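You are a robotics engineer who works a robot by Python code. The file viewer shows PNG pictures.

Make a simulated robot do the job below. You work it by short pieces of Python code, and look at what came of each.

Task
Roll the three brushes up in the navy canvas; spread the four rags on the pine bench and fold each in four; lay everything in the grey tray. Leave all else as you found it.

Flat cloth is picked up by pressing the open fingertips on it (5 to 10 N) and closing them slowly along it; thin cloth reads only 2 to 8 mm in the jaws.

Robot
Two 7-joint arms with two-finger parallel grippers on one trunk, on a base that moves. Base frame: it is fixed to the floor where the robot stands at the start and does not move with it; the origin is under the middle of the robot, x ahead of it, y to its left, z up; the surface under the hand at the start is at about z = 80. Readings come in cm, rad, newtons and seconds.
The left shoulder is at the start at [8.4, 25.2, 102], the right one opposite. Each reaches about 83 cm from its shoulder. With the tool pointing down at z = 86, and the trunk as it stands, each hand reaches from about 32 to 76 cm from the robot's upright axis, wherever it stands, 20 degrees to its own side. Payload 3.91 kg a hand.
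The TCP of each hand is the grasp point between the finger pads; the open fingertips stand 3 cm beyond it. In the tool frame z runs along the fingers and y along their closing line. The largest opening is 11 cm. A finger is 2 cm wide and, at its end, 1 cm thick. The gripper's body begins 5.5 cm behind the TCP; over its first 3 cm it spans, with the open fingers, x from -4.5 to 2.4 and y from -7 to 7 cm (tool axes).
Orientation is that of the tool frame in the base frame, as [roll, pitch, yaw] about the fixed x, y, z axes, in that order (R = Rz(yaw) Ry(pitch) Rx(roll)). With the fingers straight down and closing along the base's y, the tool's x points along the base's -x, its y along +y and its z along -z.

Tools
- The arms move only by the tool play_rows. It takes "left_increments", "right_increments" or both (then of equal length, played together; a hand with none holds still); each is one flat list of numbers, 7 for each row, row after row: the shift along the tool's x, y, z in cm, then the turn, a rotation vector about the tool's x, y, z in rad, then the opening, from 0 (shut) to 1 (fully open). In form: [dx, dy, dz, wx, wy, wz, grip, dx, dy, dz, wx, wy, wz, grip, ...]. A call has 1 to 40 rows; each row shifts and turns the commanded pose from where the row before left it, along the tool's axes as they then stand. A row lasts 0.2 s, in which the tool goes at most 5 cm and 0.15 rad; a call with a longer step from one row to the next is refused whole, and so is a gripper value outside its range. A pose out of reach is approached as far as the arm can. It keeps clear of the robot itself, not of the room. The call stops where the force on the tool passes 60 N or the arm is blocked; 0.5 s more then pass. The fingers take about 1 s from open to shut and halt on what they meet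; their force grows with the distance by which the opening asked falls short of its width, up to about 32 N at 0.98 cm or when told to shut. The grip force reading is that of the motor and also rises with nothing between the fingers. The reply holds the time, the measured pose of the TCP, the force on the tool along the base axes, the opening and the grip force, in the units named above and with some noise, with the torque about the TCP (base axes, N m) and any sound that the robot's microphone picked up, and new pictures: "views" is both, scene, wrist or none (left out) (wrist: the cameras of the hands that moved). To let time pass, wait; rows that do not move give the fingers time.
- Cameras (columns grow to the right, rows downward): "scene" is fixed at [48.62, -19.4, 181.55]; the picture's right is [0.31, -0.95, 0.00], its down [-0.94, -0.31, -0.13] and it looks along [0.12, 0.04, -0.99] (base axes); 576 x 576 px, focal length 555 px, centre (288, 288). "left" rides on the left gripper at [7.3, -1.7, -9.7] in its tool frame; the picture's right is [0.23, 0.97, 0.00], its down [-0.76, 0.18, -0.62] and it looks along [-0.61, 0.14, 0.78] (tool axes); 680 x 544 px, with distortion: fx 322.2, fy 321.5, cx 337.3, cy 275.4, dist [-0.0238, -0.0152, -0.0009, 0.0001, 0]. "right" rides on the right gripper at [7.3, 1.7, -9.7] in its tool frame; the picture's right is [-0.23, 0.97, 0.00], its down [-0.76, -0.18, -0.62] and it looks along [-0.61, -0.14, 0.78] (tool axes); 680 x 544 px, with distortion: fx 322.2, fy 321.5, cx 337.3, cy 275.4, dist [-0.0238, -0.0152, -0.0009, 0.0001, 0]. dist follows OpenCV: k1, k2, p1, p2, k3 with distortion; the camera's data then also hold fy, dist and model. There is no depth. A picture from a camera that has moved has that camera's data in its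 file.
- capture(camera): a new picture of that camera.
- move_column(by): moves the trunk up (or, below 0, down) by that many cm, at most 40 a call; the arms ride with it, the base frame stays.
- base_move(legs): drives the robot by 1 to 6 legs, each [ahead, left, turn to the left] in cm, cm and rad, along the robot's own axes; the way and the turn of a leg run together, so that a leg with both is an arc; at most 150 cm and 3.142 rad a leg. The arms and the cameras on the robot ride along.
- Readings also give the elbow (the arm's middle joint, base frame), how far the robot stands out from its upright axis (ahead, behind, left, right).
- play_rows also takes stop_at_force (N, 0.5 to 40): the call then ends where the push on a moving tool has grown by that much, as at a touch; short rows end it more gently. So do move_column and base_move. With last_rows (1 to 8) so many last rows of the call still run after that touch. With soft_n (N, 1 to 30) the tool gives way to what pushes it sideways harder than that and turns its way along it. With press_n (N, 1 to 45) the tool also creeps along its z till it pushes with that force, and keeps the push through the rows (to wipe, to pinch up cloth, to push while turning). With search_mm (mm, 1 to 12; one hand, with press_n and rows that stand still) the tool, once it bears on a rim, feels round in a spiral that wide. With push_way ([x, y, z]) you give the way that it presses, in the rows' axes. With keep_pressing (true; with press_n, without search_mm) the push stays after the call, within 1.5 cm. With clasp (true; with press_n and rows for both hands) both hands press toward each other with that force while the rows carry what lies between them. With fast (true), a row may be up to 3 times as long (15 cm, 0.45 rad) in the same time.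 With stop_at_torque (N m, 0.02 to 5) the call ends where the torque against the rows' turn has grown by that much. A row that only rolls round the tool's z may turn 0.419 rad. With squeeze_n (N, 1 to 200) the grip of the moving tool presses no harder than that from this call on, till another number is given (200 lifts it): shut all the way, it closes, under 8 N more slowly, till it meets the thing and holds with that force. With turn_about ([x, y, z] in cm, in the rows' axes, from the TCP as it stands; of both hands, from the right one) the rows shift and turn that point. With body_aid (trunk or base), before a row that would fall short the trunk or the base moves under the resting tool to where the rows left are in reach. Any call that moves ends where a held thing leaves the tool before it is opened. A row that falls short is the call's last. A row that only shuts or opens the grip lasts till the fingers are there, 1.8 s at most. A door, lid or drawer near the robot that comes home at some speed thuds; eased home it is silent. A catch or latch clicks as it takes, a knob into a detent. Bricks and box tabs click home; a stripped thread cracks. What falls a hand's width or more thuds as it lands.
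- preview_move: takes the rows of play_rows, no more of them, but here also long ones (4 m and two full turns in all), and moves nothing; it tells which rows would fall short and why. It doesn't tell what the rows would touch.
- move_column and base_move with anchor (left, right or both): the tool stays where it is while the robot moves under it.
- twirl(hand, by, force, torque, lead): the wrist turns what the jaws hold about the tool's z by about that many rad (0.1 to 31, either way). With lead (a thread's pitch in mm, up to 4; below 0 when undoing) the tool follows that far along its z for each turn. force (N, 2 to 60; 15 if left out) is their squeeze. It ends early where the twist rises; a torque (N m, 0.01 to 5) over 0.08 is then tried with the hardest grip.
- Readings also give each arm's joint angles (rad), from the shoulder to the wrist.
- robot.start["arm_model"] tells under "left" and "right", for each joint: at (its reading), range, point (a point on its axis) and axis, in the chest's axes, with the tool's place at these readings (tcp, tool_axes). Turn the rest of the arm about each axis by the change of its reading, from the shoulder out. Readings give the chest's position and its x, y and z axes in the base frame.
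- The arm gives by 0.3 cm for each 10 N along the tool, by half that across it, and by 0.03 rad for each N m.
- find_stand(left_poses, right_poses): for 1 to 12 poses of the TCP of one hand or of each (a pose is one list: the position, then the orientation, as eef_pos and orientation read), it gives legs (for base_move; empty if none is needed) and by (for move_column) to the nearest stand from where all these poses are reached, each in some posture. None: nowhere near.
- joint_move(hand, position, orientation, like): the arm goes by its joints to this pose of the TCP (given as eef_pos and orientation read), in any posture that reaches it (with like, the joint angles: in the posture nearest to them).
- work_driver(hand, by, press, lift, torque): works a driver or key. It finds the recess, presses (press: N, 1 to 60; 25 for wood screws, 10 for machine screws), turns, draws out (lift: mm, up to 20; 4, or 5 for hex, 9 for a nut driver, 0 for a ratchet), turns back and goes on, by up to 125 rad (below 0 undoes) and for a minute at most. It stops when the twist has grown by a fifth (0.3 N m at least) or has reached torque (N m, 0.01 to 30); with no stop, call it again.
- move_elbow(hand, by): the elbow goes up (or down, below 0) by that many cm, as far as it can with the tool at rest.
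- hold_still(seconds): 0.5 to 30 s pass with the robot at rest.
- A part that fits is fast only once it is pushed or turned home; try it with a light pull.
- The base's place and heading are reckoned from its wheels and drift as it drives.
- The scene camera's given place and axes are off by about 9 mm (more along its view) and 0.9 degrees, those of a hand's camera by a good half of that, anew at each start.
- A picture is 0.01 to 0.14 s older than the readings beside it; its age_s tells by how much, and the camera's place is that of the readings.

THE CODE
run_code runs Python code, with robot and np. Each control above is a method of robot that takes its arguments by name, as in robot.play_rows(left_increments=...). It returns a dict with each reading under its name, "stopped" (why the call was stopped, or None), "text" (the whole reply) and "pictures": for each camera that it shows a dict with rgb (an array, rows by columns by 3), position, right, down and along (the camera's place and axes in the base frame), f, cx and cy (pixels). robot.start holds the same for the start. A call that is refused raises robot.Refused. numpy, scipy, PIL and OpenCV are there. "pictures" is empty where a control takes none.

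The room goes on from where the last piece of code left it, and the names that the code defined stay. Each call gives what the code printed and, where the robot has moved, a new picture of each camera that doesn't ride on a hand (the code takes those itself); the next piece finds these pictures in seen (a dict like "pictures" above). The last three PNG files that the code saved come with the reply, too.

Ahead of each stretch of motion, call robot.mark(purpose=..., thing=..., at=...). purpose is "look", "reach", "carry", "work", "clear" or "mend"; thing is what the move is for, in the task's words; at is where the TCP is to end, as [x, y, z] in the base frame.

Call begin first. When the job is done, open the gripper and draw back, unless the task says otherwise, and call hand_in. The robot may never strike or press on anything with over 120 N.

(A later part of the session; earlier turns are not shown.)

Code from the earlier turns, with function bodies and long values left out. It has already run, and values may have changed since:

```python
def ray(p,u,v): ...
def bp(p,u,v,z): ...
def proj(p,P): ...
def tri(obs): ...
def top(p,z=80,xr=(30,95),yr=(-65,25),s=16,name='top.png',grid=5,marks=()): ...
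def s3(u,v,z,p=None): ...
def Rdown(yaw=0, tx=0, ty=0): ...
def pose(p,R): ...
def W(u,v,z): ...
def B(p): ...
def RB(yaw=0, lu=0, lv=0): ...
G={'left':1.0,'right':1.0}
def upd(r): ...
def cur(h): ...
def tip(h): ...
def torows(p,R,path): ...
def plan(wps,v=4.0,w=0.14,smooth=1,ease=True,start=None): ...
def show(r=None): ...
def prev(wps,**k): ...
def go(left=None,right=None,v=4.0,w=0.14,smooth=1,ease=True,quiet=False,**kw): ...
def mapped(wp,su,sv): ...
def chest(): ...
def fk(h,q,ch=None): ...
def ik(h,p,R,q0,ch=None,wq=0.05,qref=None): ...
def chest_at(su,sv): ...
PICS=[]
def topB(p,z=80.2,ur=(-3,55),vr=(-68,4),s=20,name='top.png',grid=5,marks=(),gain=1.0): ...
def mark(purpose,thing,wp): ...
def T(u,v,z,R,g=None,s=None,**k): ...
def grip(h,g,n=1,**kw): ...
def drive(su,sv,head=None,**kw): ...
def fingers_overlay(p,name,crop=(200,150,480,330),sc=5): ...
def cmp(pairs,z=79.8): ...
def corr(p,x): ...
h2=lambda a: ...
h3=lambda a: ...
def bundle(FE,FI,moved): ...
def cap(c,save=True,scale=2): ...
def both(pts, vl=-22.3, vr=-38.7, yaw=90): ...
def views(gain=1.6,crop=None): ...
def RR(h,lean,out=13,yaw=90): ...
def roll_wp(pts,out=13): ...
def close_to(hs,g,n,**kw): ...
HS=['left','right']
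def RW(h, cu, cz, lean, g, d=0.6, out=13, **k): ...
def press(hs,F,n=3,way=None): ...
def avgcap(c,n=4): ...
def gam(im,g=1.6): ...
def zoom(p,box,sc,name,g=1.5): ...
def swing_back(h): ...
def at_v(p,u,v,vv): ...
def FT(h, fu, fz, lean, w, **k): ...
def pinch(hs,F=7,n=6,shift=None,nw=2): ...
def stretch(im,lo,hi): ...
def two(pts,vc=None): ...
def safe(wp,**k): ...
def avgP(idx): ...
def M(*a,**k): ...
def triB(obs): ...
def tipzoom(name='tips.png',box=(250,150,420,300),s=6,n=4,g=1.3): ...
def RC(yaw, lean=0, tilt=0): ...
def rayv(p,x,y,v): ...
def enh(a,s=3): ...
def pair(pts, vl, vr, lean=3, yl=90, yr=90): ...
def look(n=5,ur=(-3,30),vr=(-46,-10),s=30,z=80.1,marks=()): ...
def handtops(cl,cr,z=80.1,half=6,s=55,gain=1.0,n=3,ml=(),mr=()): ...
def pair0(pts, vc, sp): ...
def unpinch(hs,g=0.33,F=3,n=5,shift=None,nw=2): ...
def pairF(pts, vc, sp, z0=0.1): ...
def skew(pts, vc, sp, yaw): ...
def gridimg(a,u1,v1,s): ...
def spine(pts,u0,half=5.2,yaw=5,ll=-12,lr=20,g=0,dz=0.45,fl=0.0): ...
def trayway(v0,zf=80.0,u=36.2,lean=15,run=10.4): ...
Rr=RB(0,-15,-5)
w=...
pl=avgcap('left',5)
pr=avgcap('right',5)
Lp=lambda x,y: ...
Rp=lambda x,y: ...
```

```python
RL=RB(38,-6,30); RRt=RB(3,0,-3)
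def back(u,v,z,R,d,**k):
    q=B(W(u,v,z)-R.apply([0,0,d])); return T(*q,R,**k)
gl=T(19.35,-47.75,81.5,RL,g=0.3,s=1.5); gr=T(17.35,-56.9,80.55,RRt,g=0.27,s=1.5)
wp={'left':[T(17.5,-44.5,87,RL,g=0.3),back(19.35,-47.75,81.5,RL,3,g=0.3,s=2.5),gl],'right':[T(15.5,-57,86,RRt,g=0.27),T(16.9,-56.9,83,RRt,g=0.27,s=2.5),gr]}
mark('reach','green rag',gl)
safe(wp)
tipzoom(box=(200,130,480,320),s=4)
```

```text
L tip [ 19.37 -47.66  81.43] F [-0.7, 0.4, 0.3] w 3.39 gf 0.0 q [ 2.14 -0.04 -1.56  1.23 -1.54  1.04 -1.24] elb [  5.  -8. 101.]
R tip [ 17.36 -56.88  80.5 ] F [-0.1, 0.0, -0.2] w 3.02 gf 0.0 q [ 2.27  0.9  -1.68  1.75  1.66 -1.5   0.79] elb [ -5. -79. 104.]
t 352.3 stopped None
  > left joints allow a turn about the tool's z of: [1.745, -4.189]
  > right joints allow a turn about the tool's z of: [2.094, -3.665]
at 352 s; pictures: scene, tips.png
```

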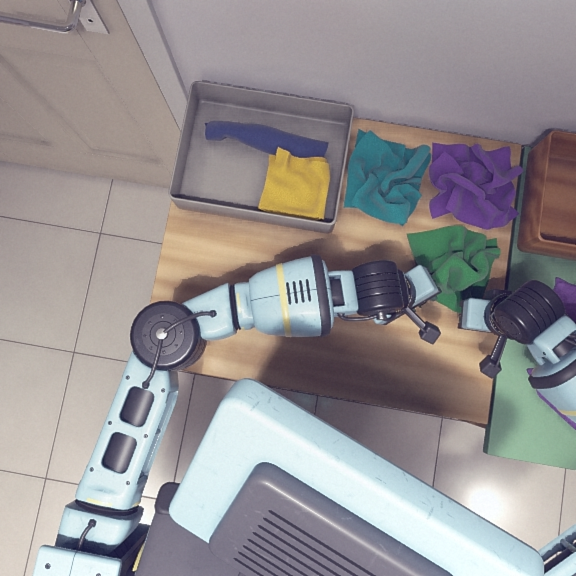

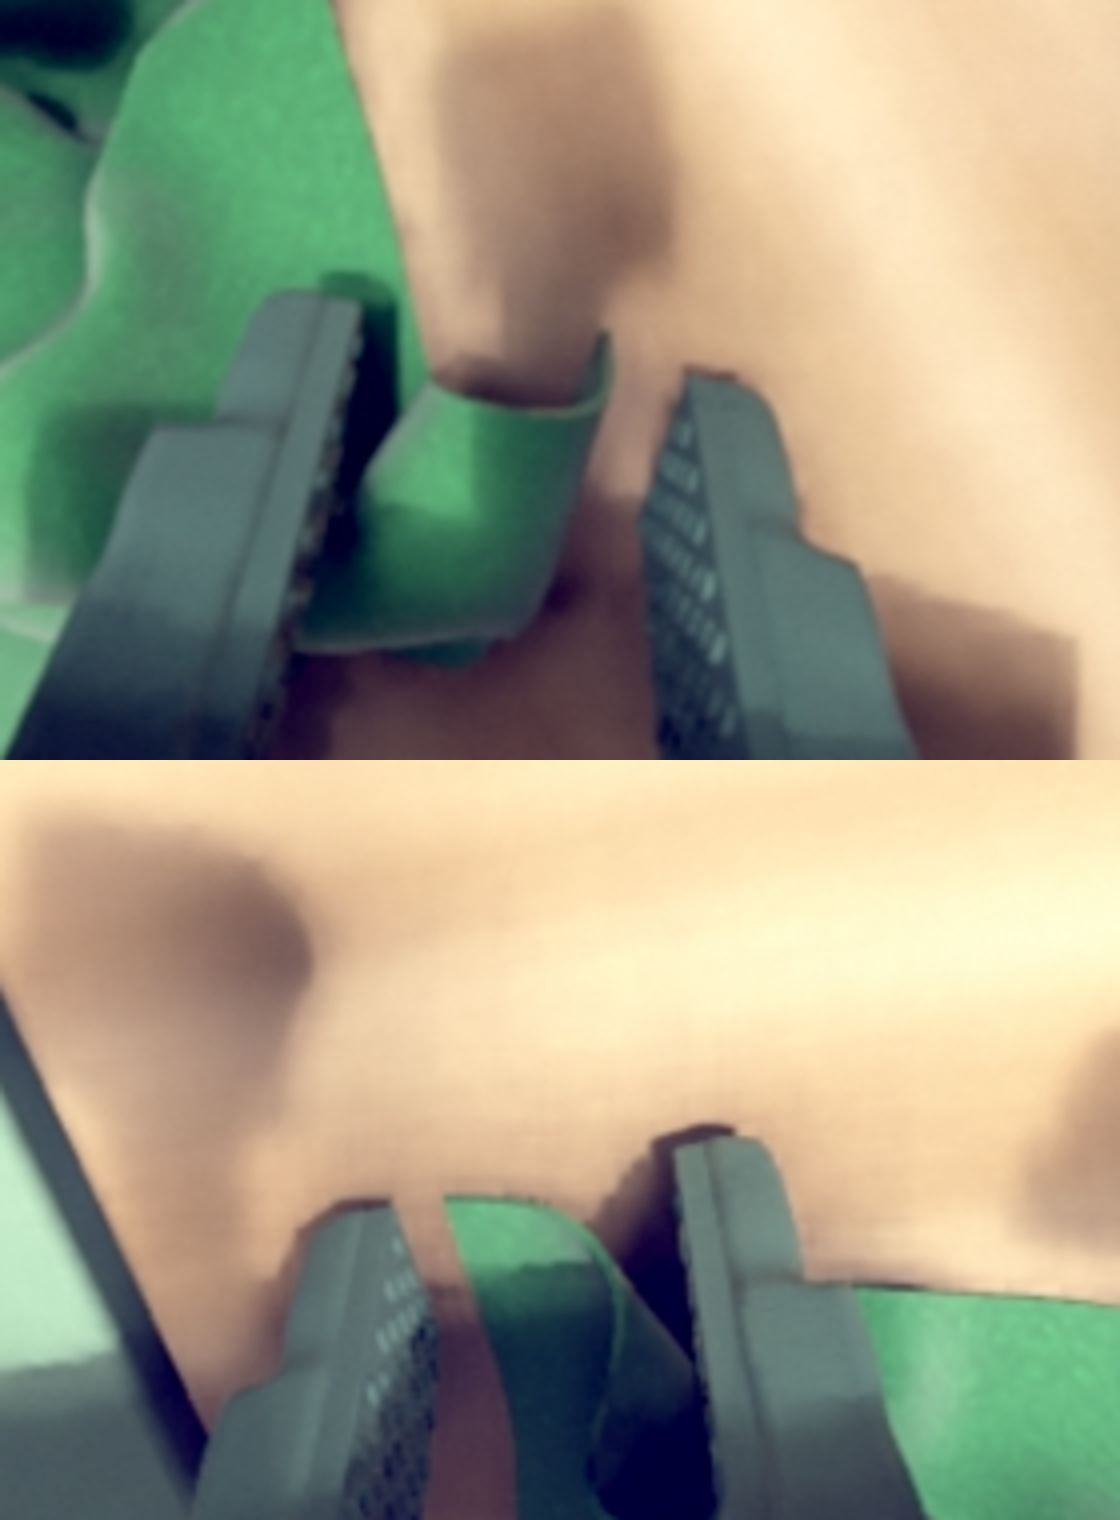

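```python
go(left=[T(19.35,-47.75,81.3,RL,g=0.0,n=6)],right=[T(17.35,-56.8,80.3,RRt,g=0.0,n=6)],smooth=0,quiet=True)
r=grip(HS,0.0,n=1); show(r)
tipzoom(box=(200,130,480,320),s=4)
```

```text
L tip [ 19.39 -47.78  81.29] F [-0.6, 0.6, 0.7] w 0.26 gf 32.5 q [ 2.14 -0.03 -1.57  1.23 -1.54  1.03 -1.23] elb [  5.  -8. 100.]
R tip [ 17.27 -56.87  80.44] F [-0.1, 0.0, -0.2] w 0.16 gf 32.1 q [ 2.27  0.91 -1.68  1.76  1.66 -1.49  0.8 ] elb [ -5. -79. 104.]
t 353.9 stopped None
  > left joints allow a turn about the tool's z of: [1.745, -4.189]
  > right joints allow a turn about the tool's z of: [2.094, -3.665]
at 354 s; pictures: scene, tips.png
```

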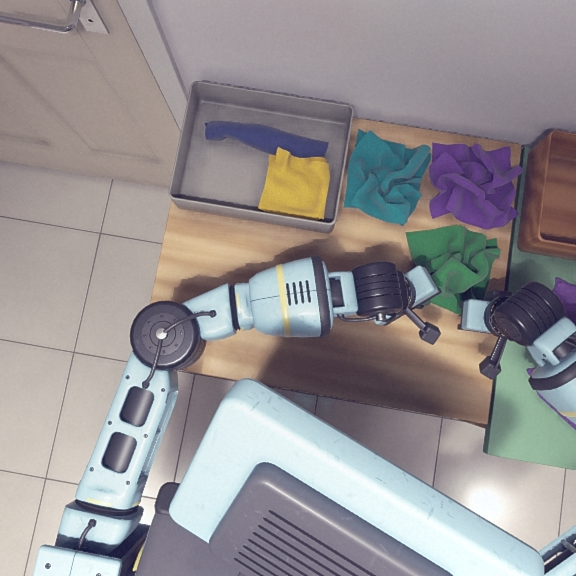

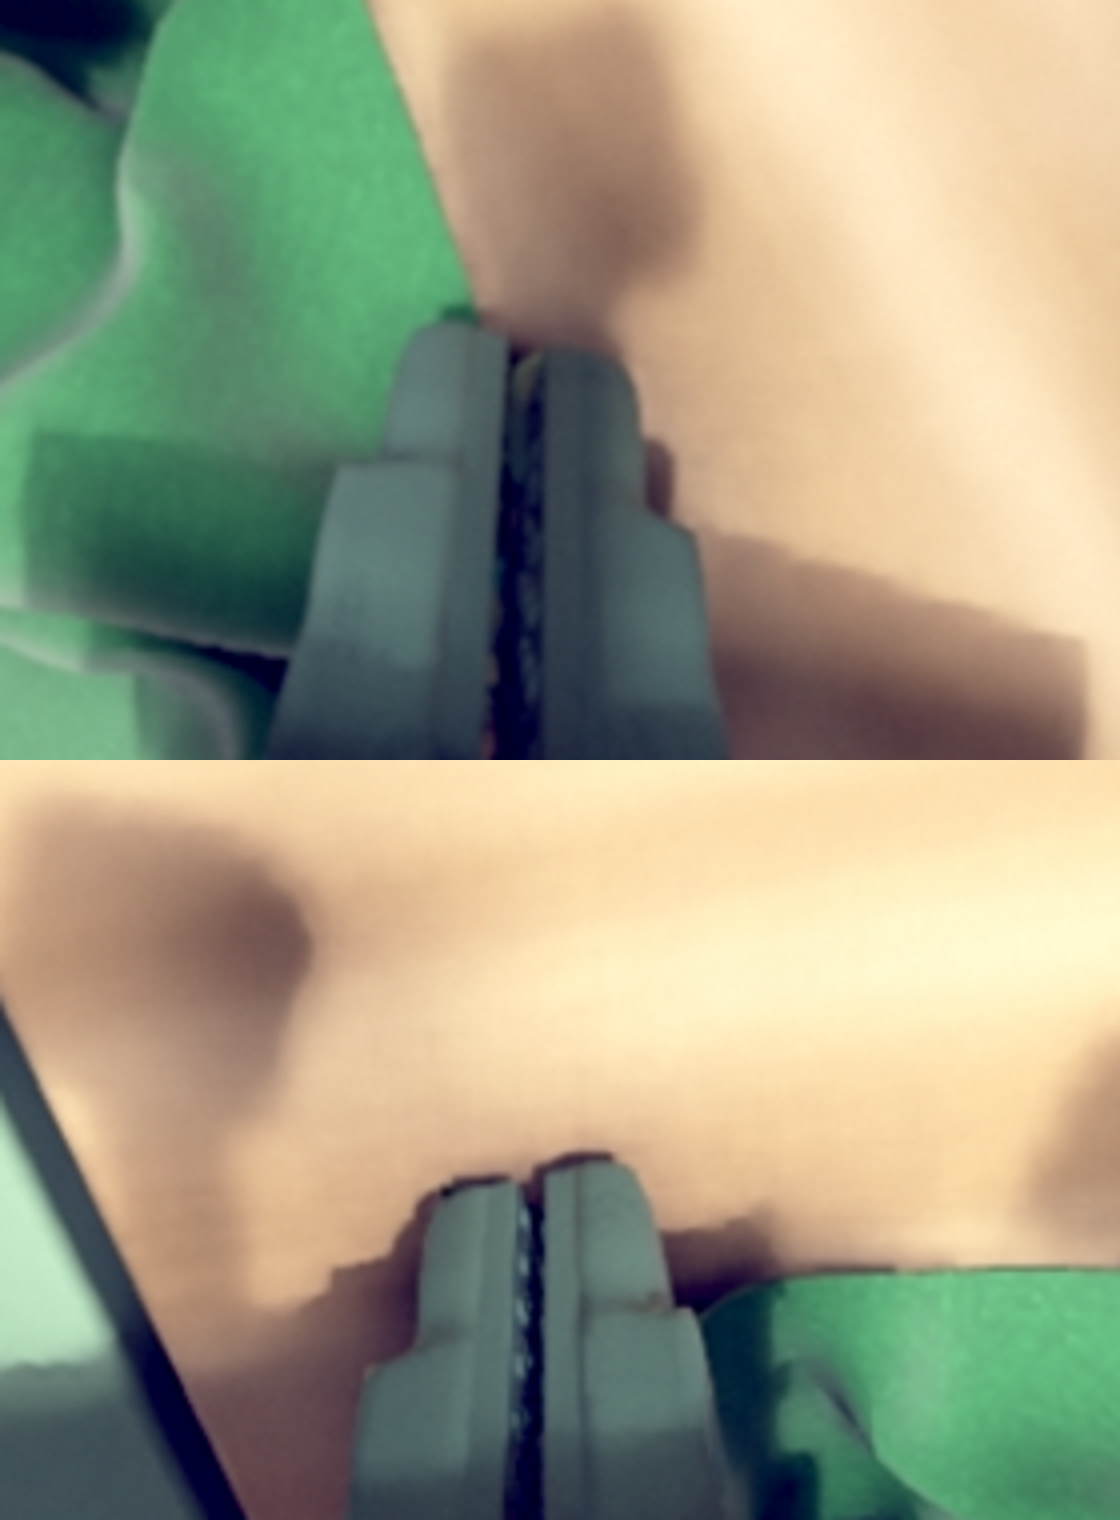

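```python
wp={'left':[T(19,-44,87,RB(28,-5,22),g=0,s=2.5),T(20,-32,97,RB(10,-2,9),g=0,s=3.5),T(23,-22.5,105,RB(0,0,2),g=0,s=3),T(25.5,-20.2,106.3,RB(0,0,0),g=0,s=2)],
    'right':[T(17.5,-56,86.5,RB(3,0,-3),g=0,s=2.5),T(19.3,-47.5,97,RB(0,0,-3),g=0,s=3.5),T(23,-39,105,RB(0,0,-2),g=0,s=3),T(25.5,-36.8,106.4,RB(0,0,0),g=0,s=2)]}
mark('work','green rag',wp['left'][-1])
safe(wp)
pl,pr=views(); ps=look(ur=(10,40))
```

```text
L tip [ 25.37 -20.69 106.55] F [2.3, -9.4, 1.0] w 0.28 gf 32.4 q [ 2.61  0.08 -1.48  0.72 -1.36  1.97 -2.45] elb [  2.  -5. 116.]
R tip [ 25.09 -36.28 106.5 ] F [-2.8, 9.7, -1.3] w 0.19 gf 32.3 q [ 2.64  0.04 -1.54  0.7   1.86 -1.93  0.7 ] elb [  2. -53. 117.]
t 357.8 stopped None
  > left joints allow a turn about the tool's z of: [0.524, -5.585]
  > right joints allow a turn about the tool's z of: [2.269, -3.665]
at 359 s; pictures: scene, hands.png, top.png
```

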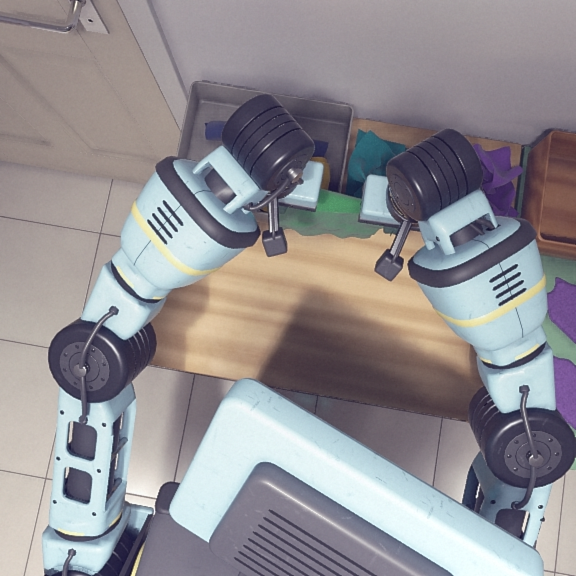

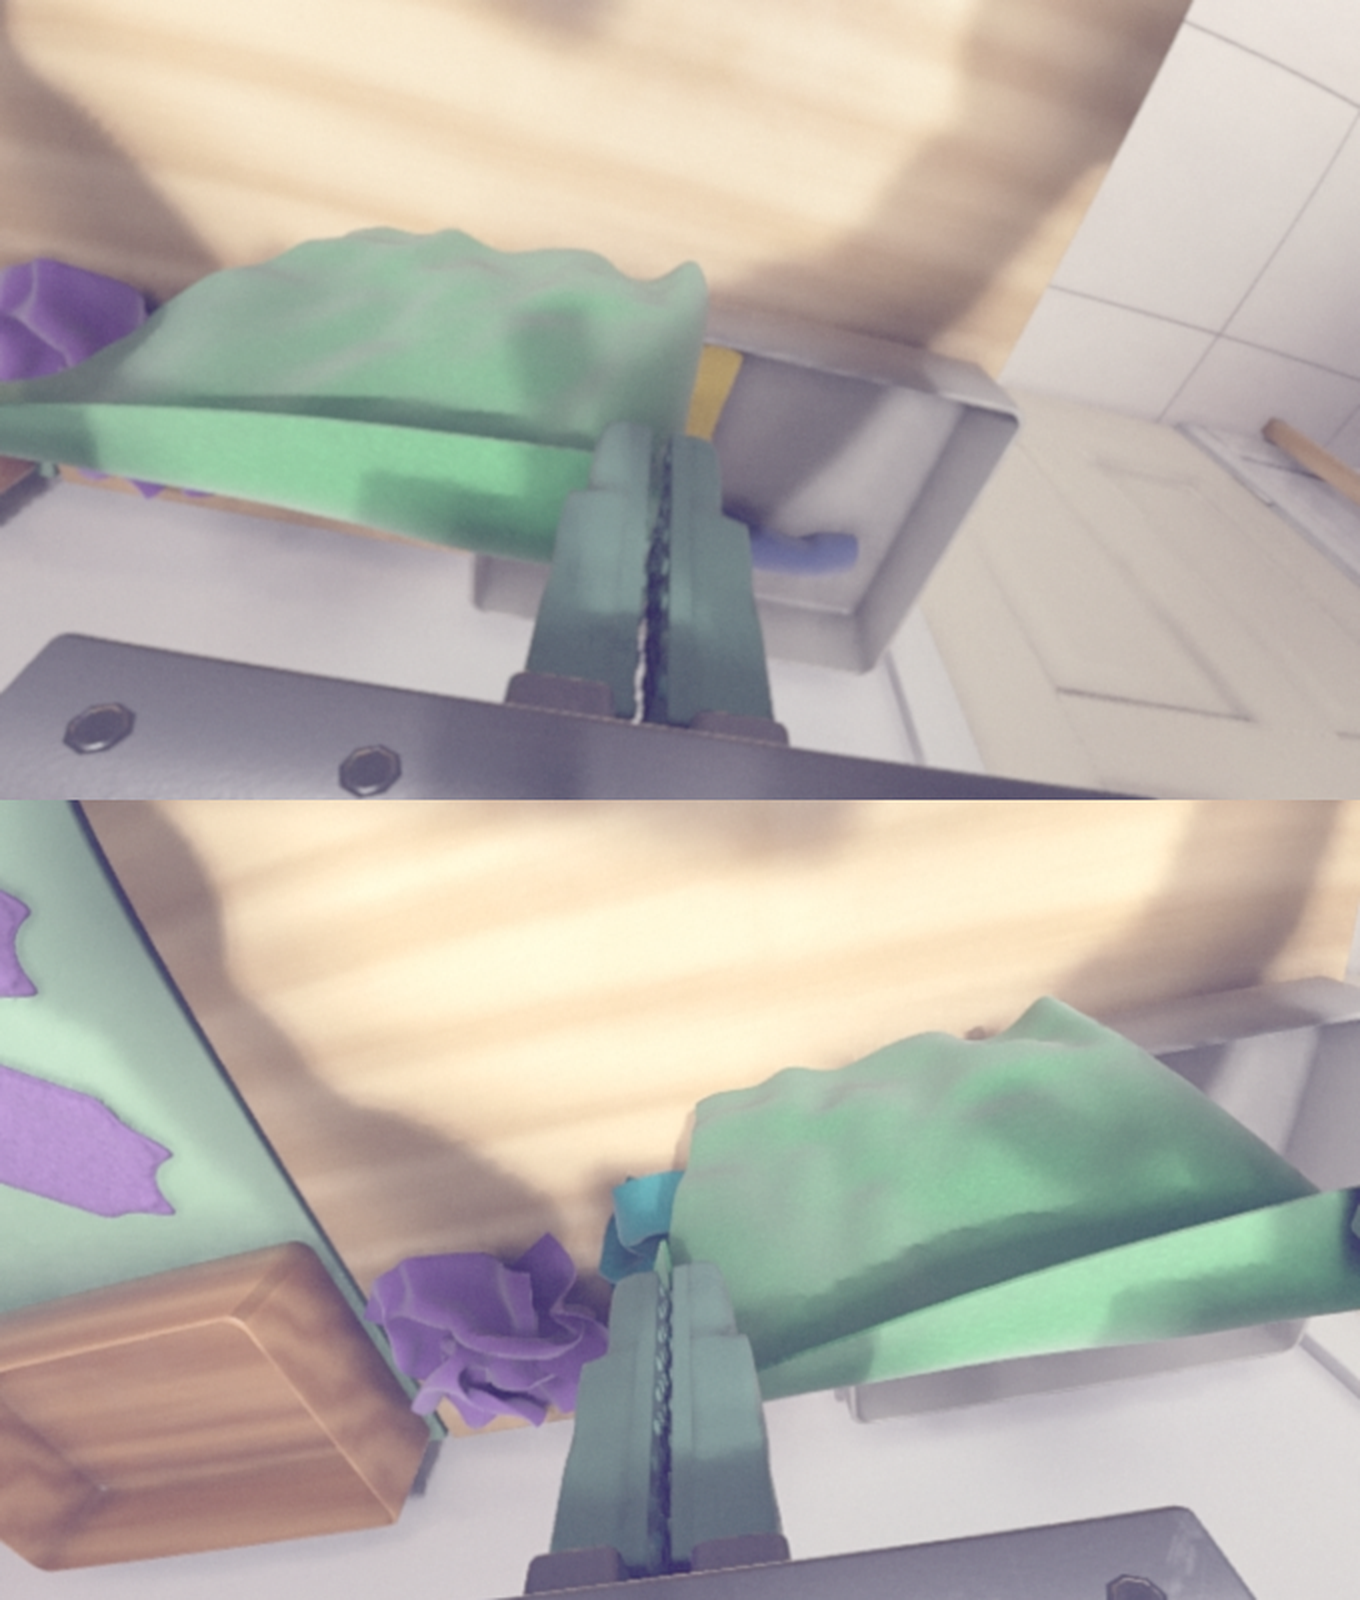

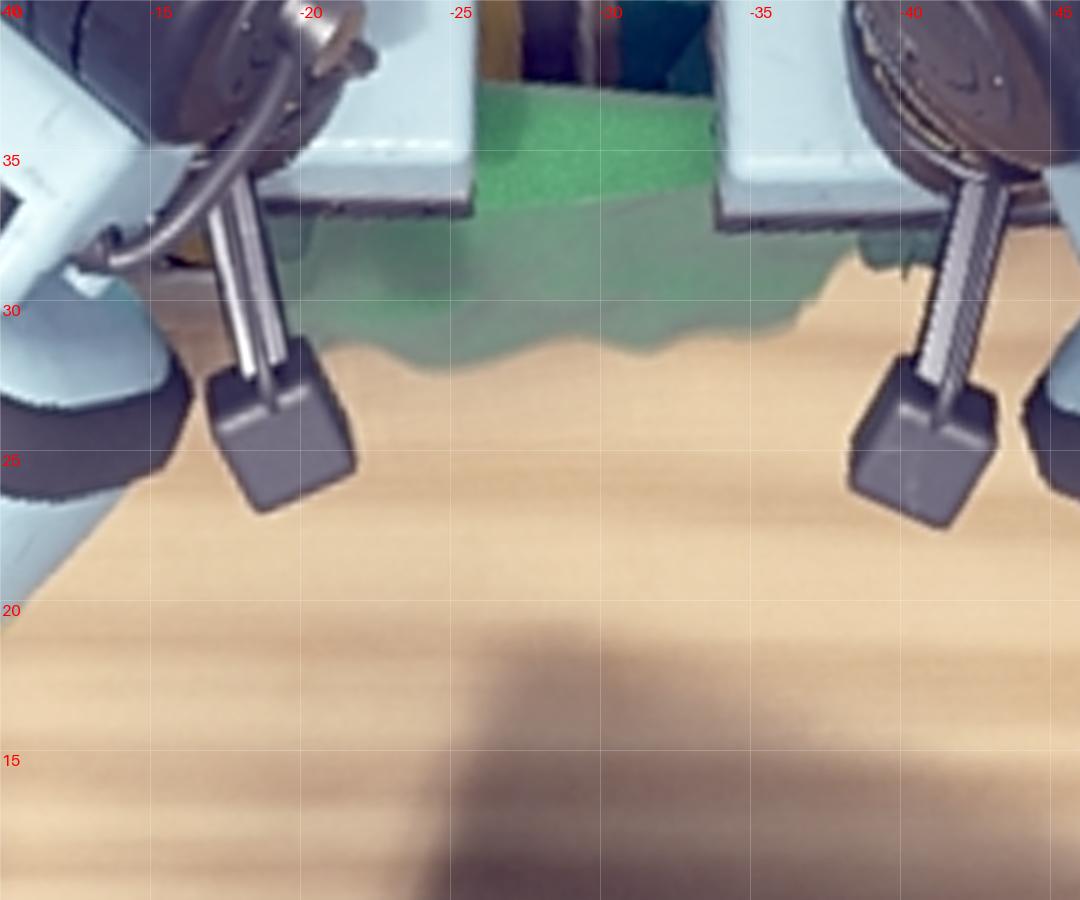

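```python
print('BL',triB([(pl,347,131),(pr,522.5,98.5)]))
for x,y in((310,240),(345,233),(385,227),(270,263)): print(x,y,triB([(pl,x/2,y/2),(pr,348.5,152.5)]))
print(triB([(pl,455/2,229/2),(pr,795/2,267/2)]),triB([(pl,580/2,250/2),(pr,930/2,231/2)]))
```

```text
BL (array([ 25.52, -19.59,  87.47]), [0.11, 0.11])
310 240 (array([ 26.72, -35.34,  90.6 ]), [0.78, 0.78])
345 233 (array([ 27.53, -35.46,  87.02]), [0.5, 0.5])
385 227 (array([ 28.72, -35.6 ,  81.96]), [0.13, 0.13])
270 263 (array([ 26.1 , -35.13,  94.26]), [1.29, 1.29])
(array([ 26.64, -30.6 ,  86.62]), [0.25, 0.25]) (array([ 25.97, -24.71,  87.84]), [0.23, 0.23])
at 359 s; pictures: none, as the robot has not moved
```

```python
def lay(pts,vl,vr,yl,yr,dz=0.1):
    # pts: (u,z,speed,fraction of the yaw change)
    return {'left':[T(u,vl,z,RB(yl*f),g=0,s=s) for u,z,s,f in pts],'right':[T(u,vr,z+dz,RB(yr*f),g=0,s=s) for u,z,s,f in pts]}
wp=lay([(26,103,1.5,0.6),(25,100,1.5,0.9),(22,96.8,2.3,1),(14,89.5,2.8,1),(7.5,84,2.5,1),(4,81.7,1.8,1),(2.2,80.8,1,1)],-20.9,-36.3,0,70)
mark('work','green rag',wp['left'][-1])
safe(wp)
pl,pr=views(); ps=look()
```

```text
L tip [  2.35 -20.23  80.67] F [0.0, -1.2, 0.5] w 0.28 gf 31.7 q [ 2.27  0.54 -1.63  2.19 -1.51  1.53 -1.49] elb [  2.  10. 104.]
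R tip [  2.48 -36.76  80.82] F [-0.3, 1.4, -0.4] w 0.16 gf 32.0 q [ 2.28  0.48 -1.64  2.16  1.64 -1.52  0.48] elb [  3. -67. 105.]
t 364.9 stopped None
  > left joints allow a turn about the tool's z of: [1.396, -4.538]
  > right joints allow a turn about the tool's z of: [2.443, -3.491]
at 365 s; pictures: scene, hands.png, top.png
```

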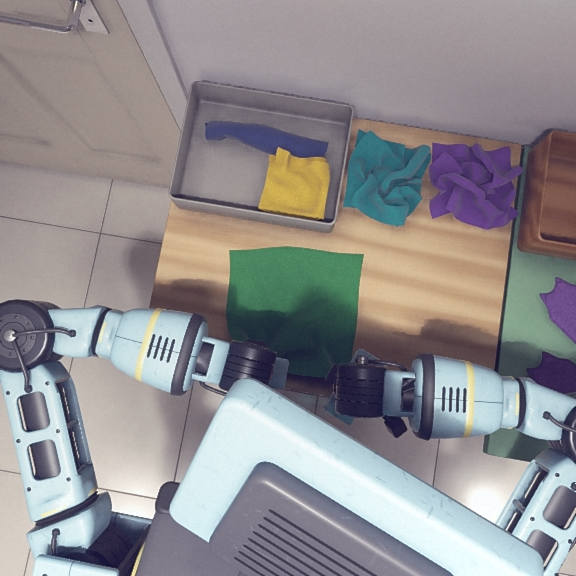

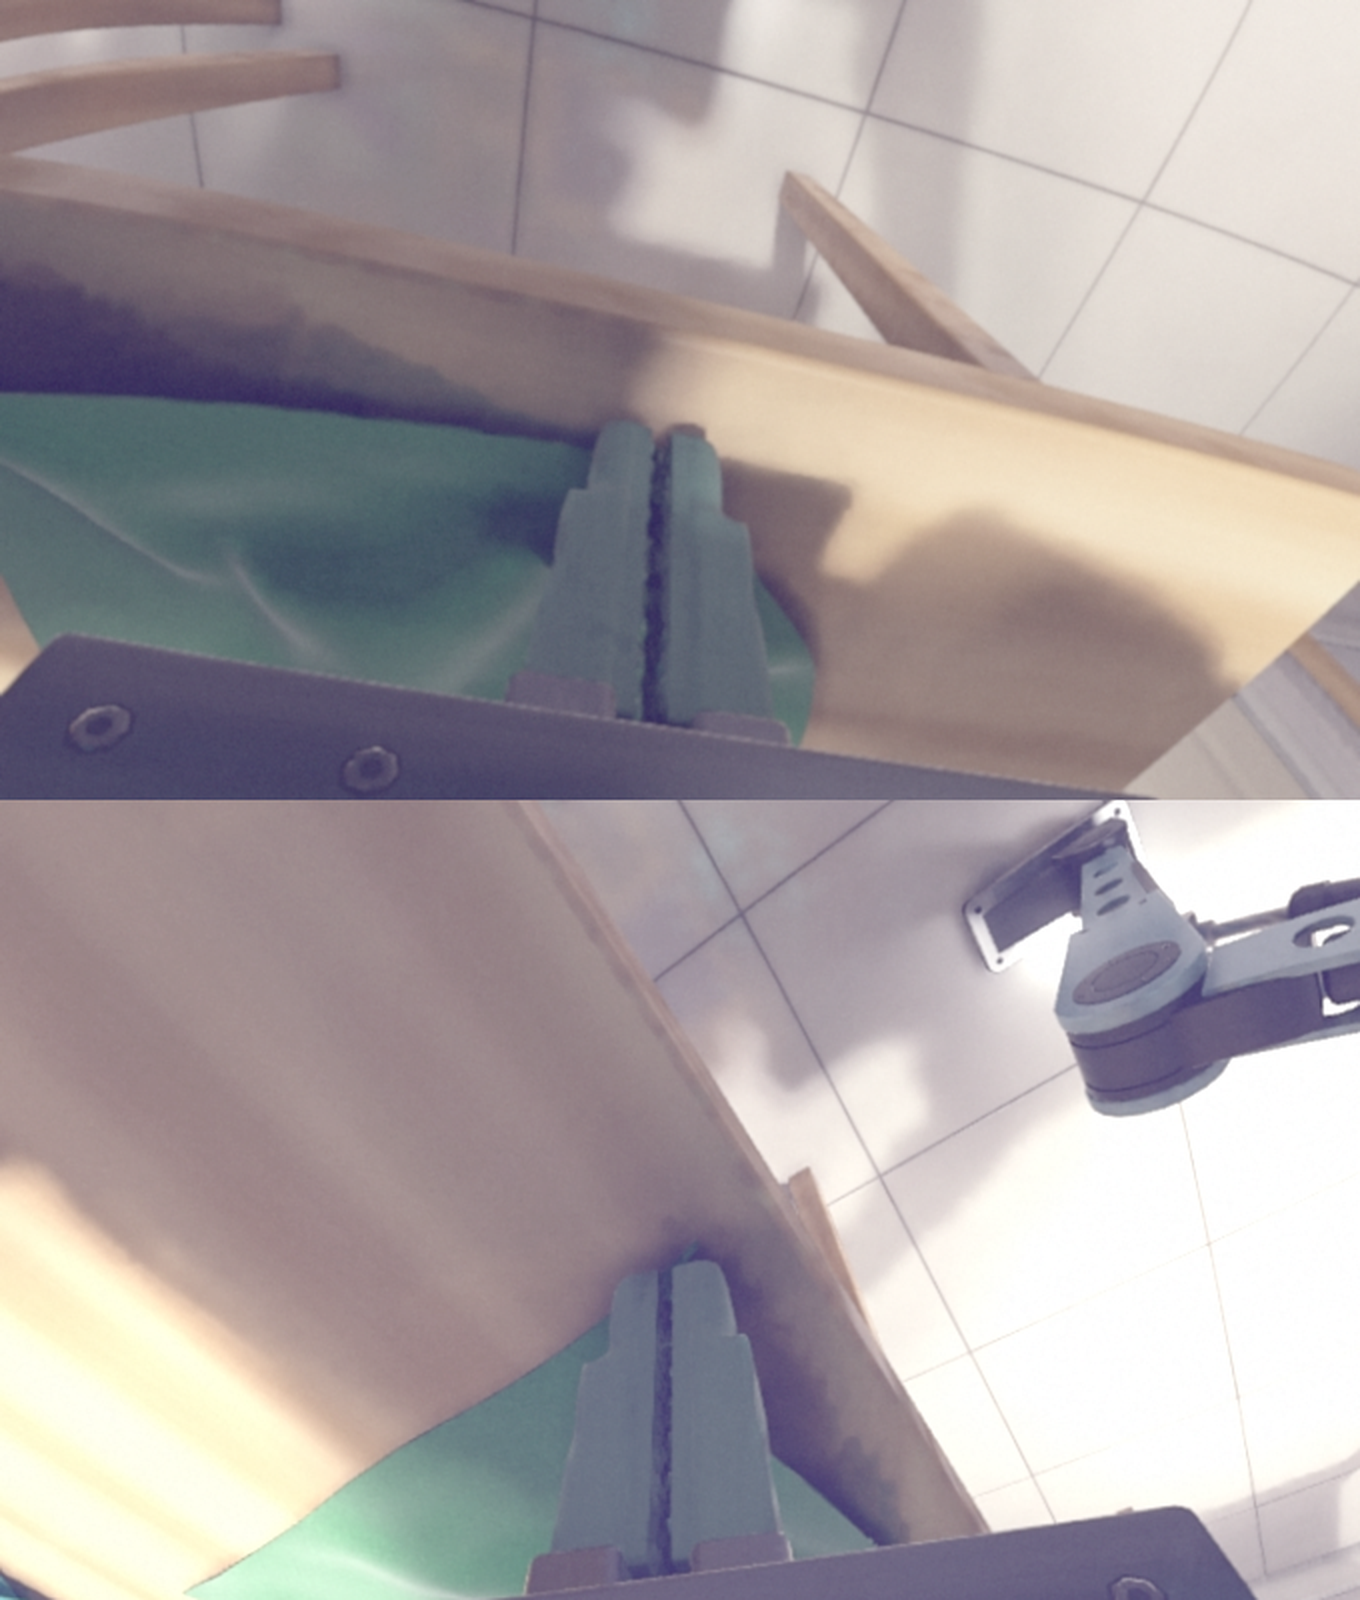

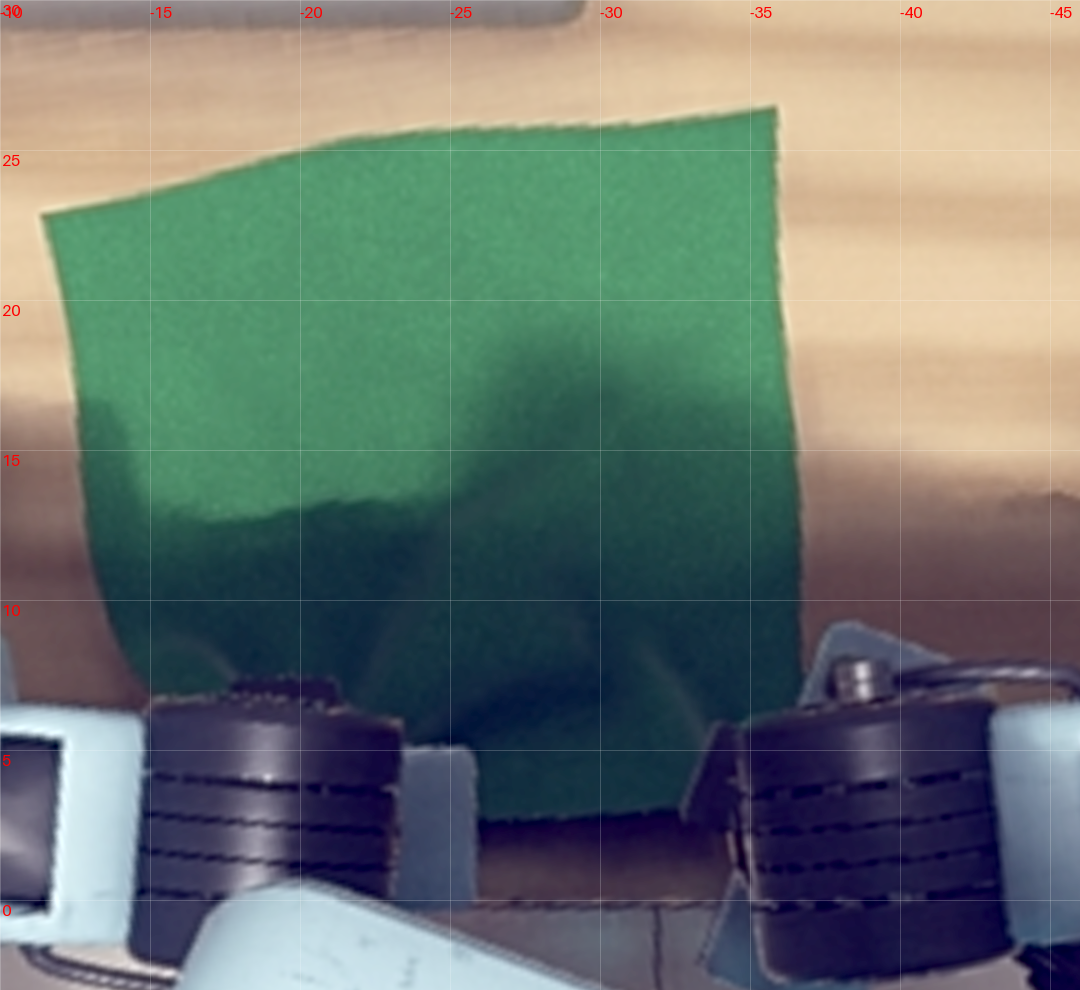

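```python
mark('clear','green rag',T(8,-14,86,RB(50)))
go(left=[T(2.0,-20.3,80.2,RB(0),g=0,n=2)],right=[T(1.6,-36.8,80.9,RB(70),g=0.2,n=2)],smooth=0,quiet=True)
unpinch(['left'],g=0.55,F=3,n=7,nw=3,shift={'left':(-0.5,2.9)})
safe({'left':[T(1.8,-17.2,83,RB(2),g=0.5,s=2),T(7,-15,86.5,RB(45),g=0.33)],'right':[T(1.2,-36.8,83,RB(72),g=0.25,s=2),T(7,-37,86.5,RB(85),g=0.33)]})
pl,pr=views(); ps=look(vr=(-44,-6))
```

```text
L tip [  1.47 -17.35  80.09] F [-0.2, 0.0, -0.1] w 6.07 gf 0.0 q [ 2.26  0.65 -1.64  2.28 -1.54  1.52 -1.51] elb [  0.  13. 104.]
R tip [  1.62 -36.84  80.9 ] F [0.0, 0.1, 0.0] w 2.17 gf 0.1 q [ 2.28  0.49 -1.63  2.19  1.64 -1.51  0.48] elb [  3. -68. 104.]
t 368.1 stopped None
  > left joints allow a turn about the tool's z of: [1.396, -4.538]
L tip [  7.05 -15.01  86.51] F [-0.5, 0.3, 0.2] w 3.67 gf 0.1 q [ 2.38  0.69 -1.58  2.08 -1.37  1.6  -0.96] elb [ -1.  15. 107.]
R tip [  7.07 -36.94  86.48] F [0.0, 0.0, -0.2] w 3.67 gf 0.1 q [ 2.35  0.48 -1.54  1.99  1.75 -1.6   0.04] elb [  3. -67. 107.]
t 370.6 stopped None
  > left joints allow a turn about the tool's z of: [2.094, -4.014]
  > right joints allow a turn about the tool's z of: [2.967, -2.967]
at 371 s; pictures: scene, hands.png, top.png
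```

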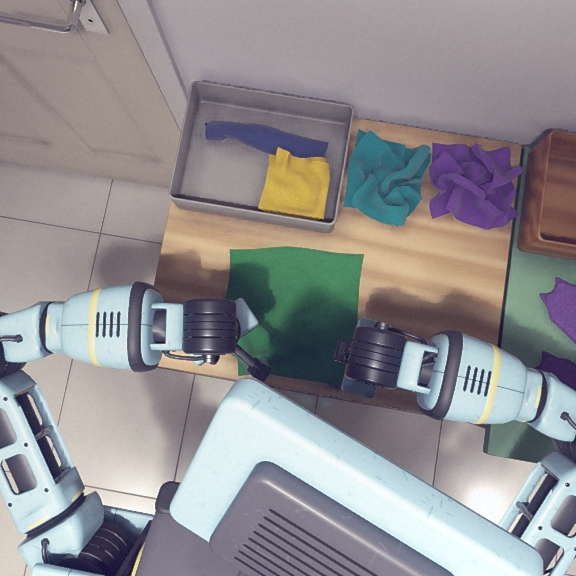

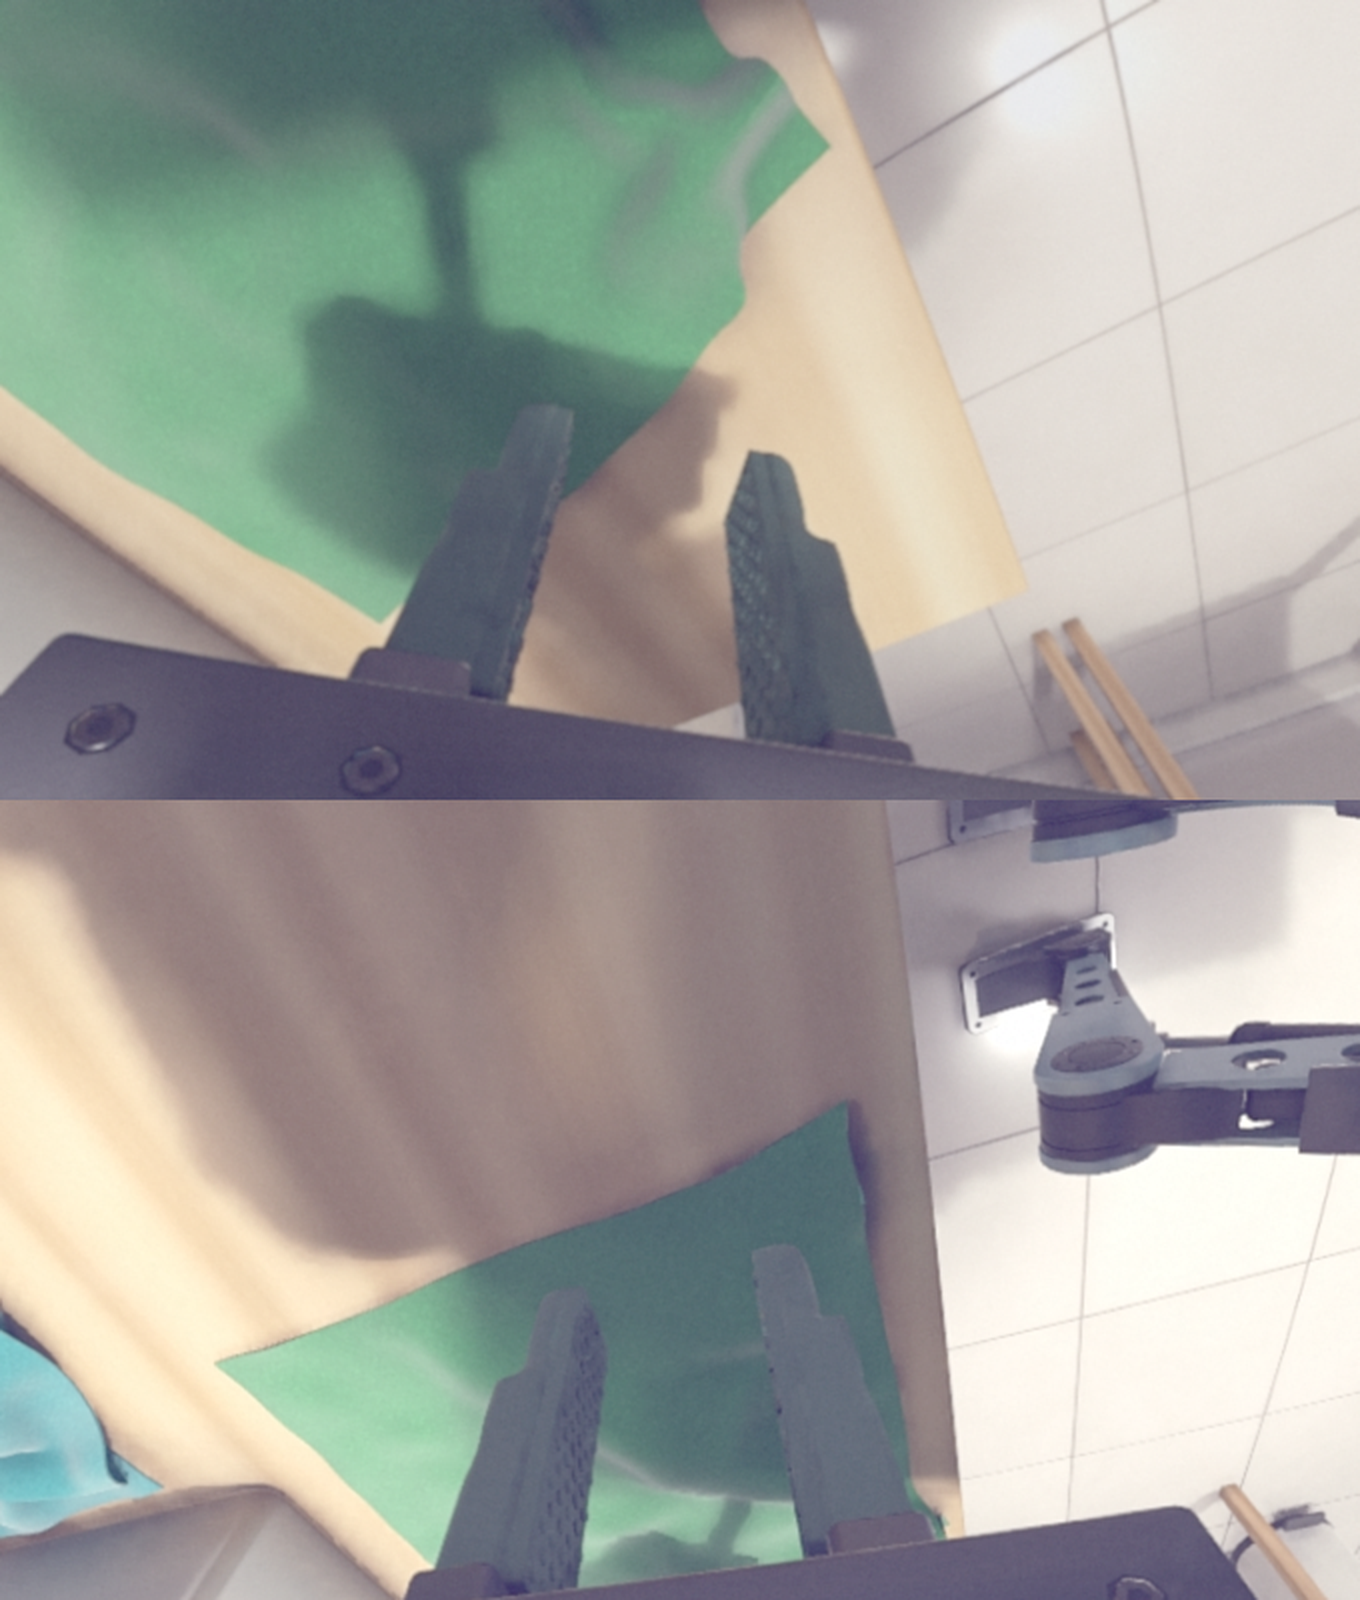

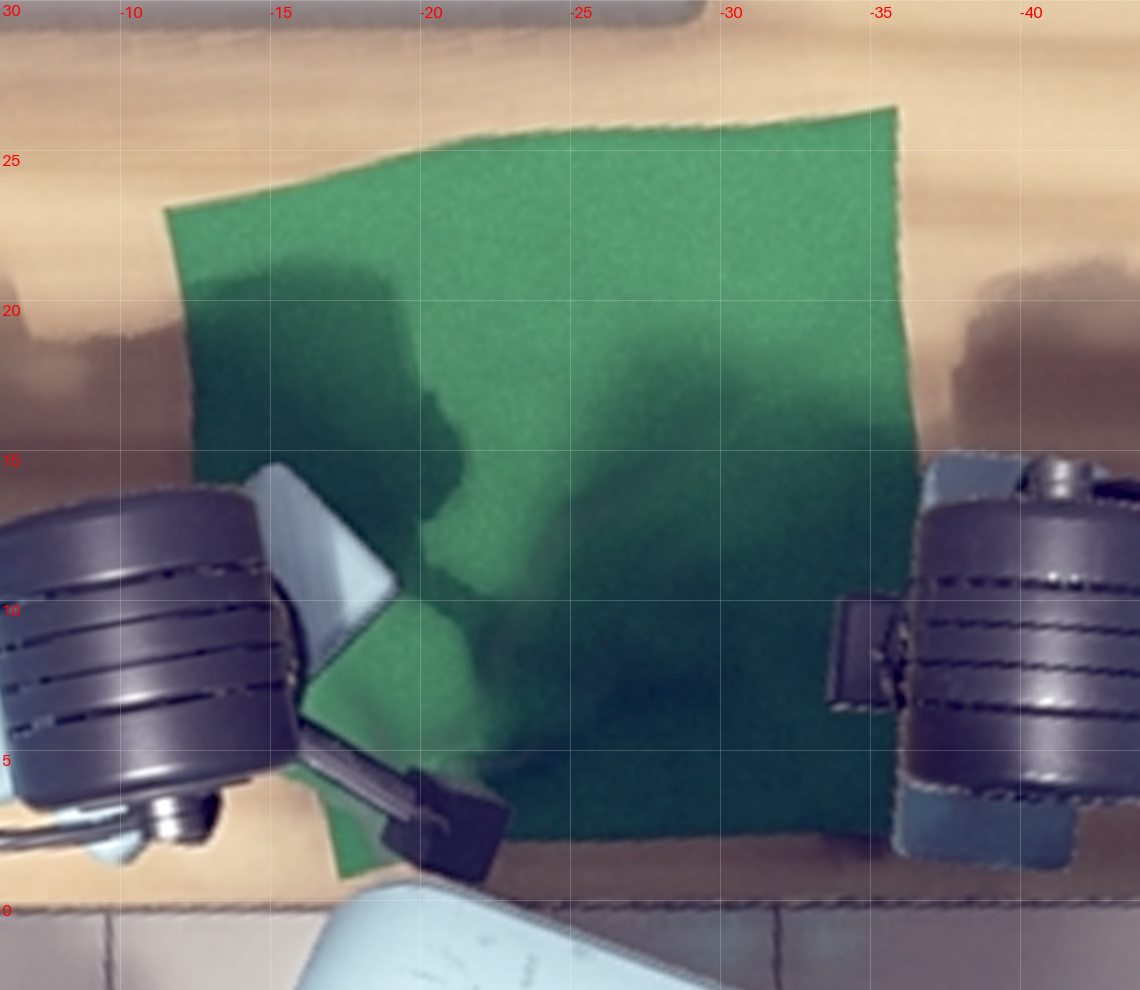

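```python
Rw=RB(55)
mark('work','green rag',T(1.3,-15,80,Rw))
go(left=[T(2.3,-17.8,83,Rw,g=0.0,s=3),T(1.9,-17.9,80.1,Rw,g=0.0,s=1.5)],quiet=True)
def wipe(h,du,dv,F=3,n=6,nw=3):
    d=cur(h)[1].inv().apply(W(du,dv,0)-W(0,0,0))/n
    rows=[0,0,0,0,0,0,float(G[h])]*nw+[float(d[0]),float(d[1]),0,0,0,0,float(G[h])]*n
    r=upd(robot.play_rows(**{h+'_increments':rows},press_n=F)); show(r); return r
wipe('left',-0.7,3.0,F=4)
mark('reach','green rag',T(12.6,-12.8,80.3,RB(95)))
safe({'left':[T(1.3,-14.8,82.5,RB(60),g=0.1,s=2),T(8,-13.5,85.5,RB(85),g=0.31),T(12.4,-12.9,84.5,RB(95),g=0.31)],'right':[T(9,-36.8,86.3,RB(90),g=0.31),T(12,-36.5,85.5,RB(93),g=0.31),T(14.9,-36.2,84.5,RB(95),g=0.31)]})
ps=look(vr=(-44,-6)); pl,pr=handtops((12,-14),(14,-35),gain=1.2,half=7,s=48); views();
```

```text
L tip [  1.15 -14.97  79.95] F [0.3, -1.1, 5.2] w 0.0 gf 25.1 q [ 2.31  0.73 -1.68  2.32 -1.52  1.49 -0.6 ] elb [ -2.  16. 104.]
R tip [  6.96 -36.97  86.47] F [0.1, 0.1, -0.1] w 3.67 gf 0.0 q [ 2.36  0.48 -1.54  2.    1.76 -1.61  0.04] elb [  2. -68. 107.]
t 374.7 stopped None
  > left joints allow a turn about the tool's z of: [2.269, -3.491]
L tip [ 12.4  -12.85  84.3 ] F [-0.5, 0.2, 0.0] w 3.38 gf 0.1 q [ 2.37  0.7  -1.67  1.92 -1.42  1.55 -0.28] elb [ -1.  15. 107.]
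R tip [ 14.94 -36.13  84.47] F [-0.2, 0.0, -0.2] w 3.37 gf 0.0 q [ 2.29  0.4  -1.58  1.69  1.69 -1.59 -0.37] elb [  4. -65. 105.]
t 377.2 stopped None
  > left joints allow a turn about the tool's z of: [2.618, -3.316]
  > right joints allow a turn about the tool's z of: [3.316, -2.618]
at 377 s; pictures: scene, top.png, ht.png, hands.png
```

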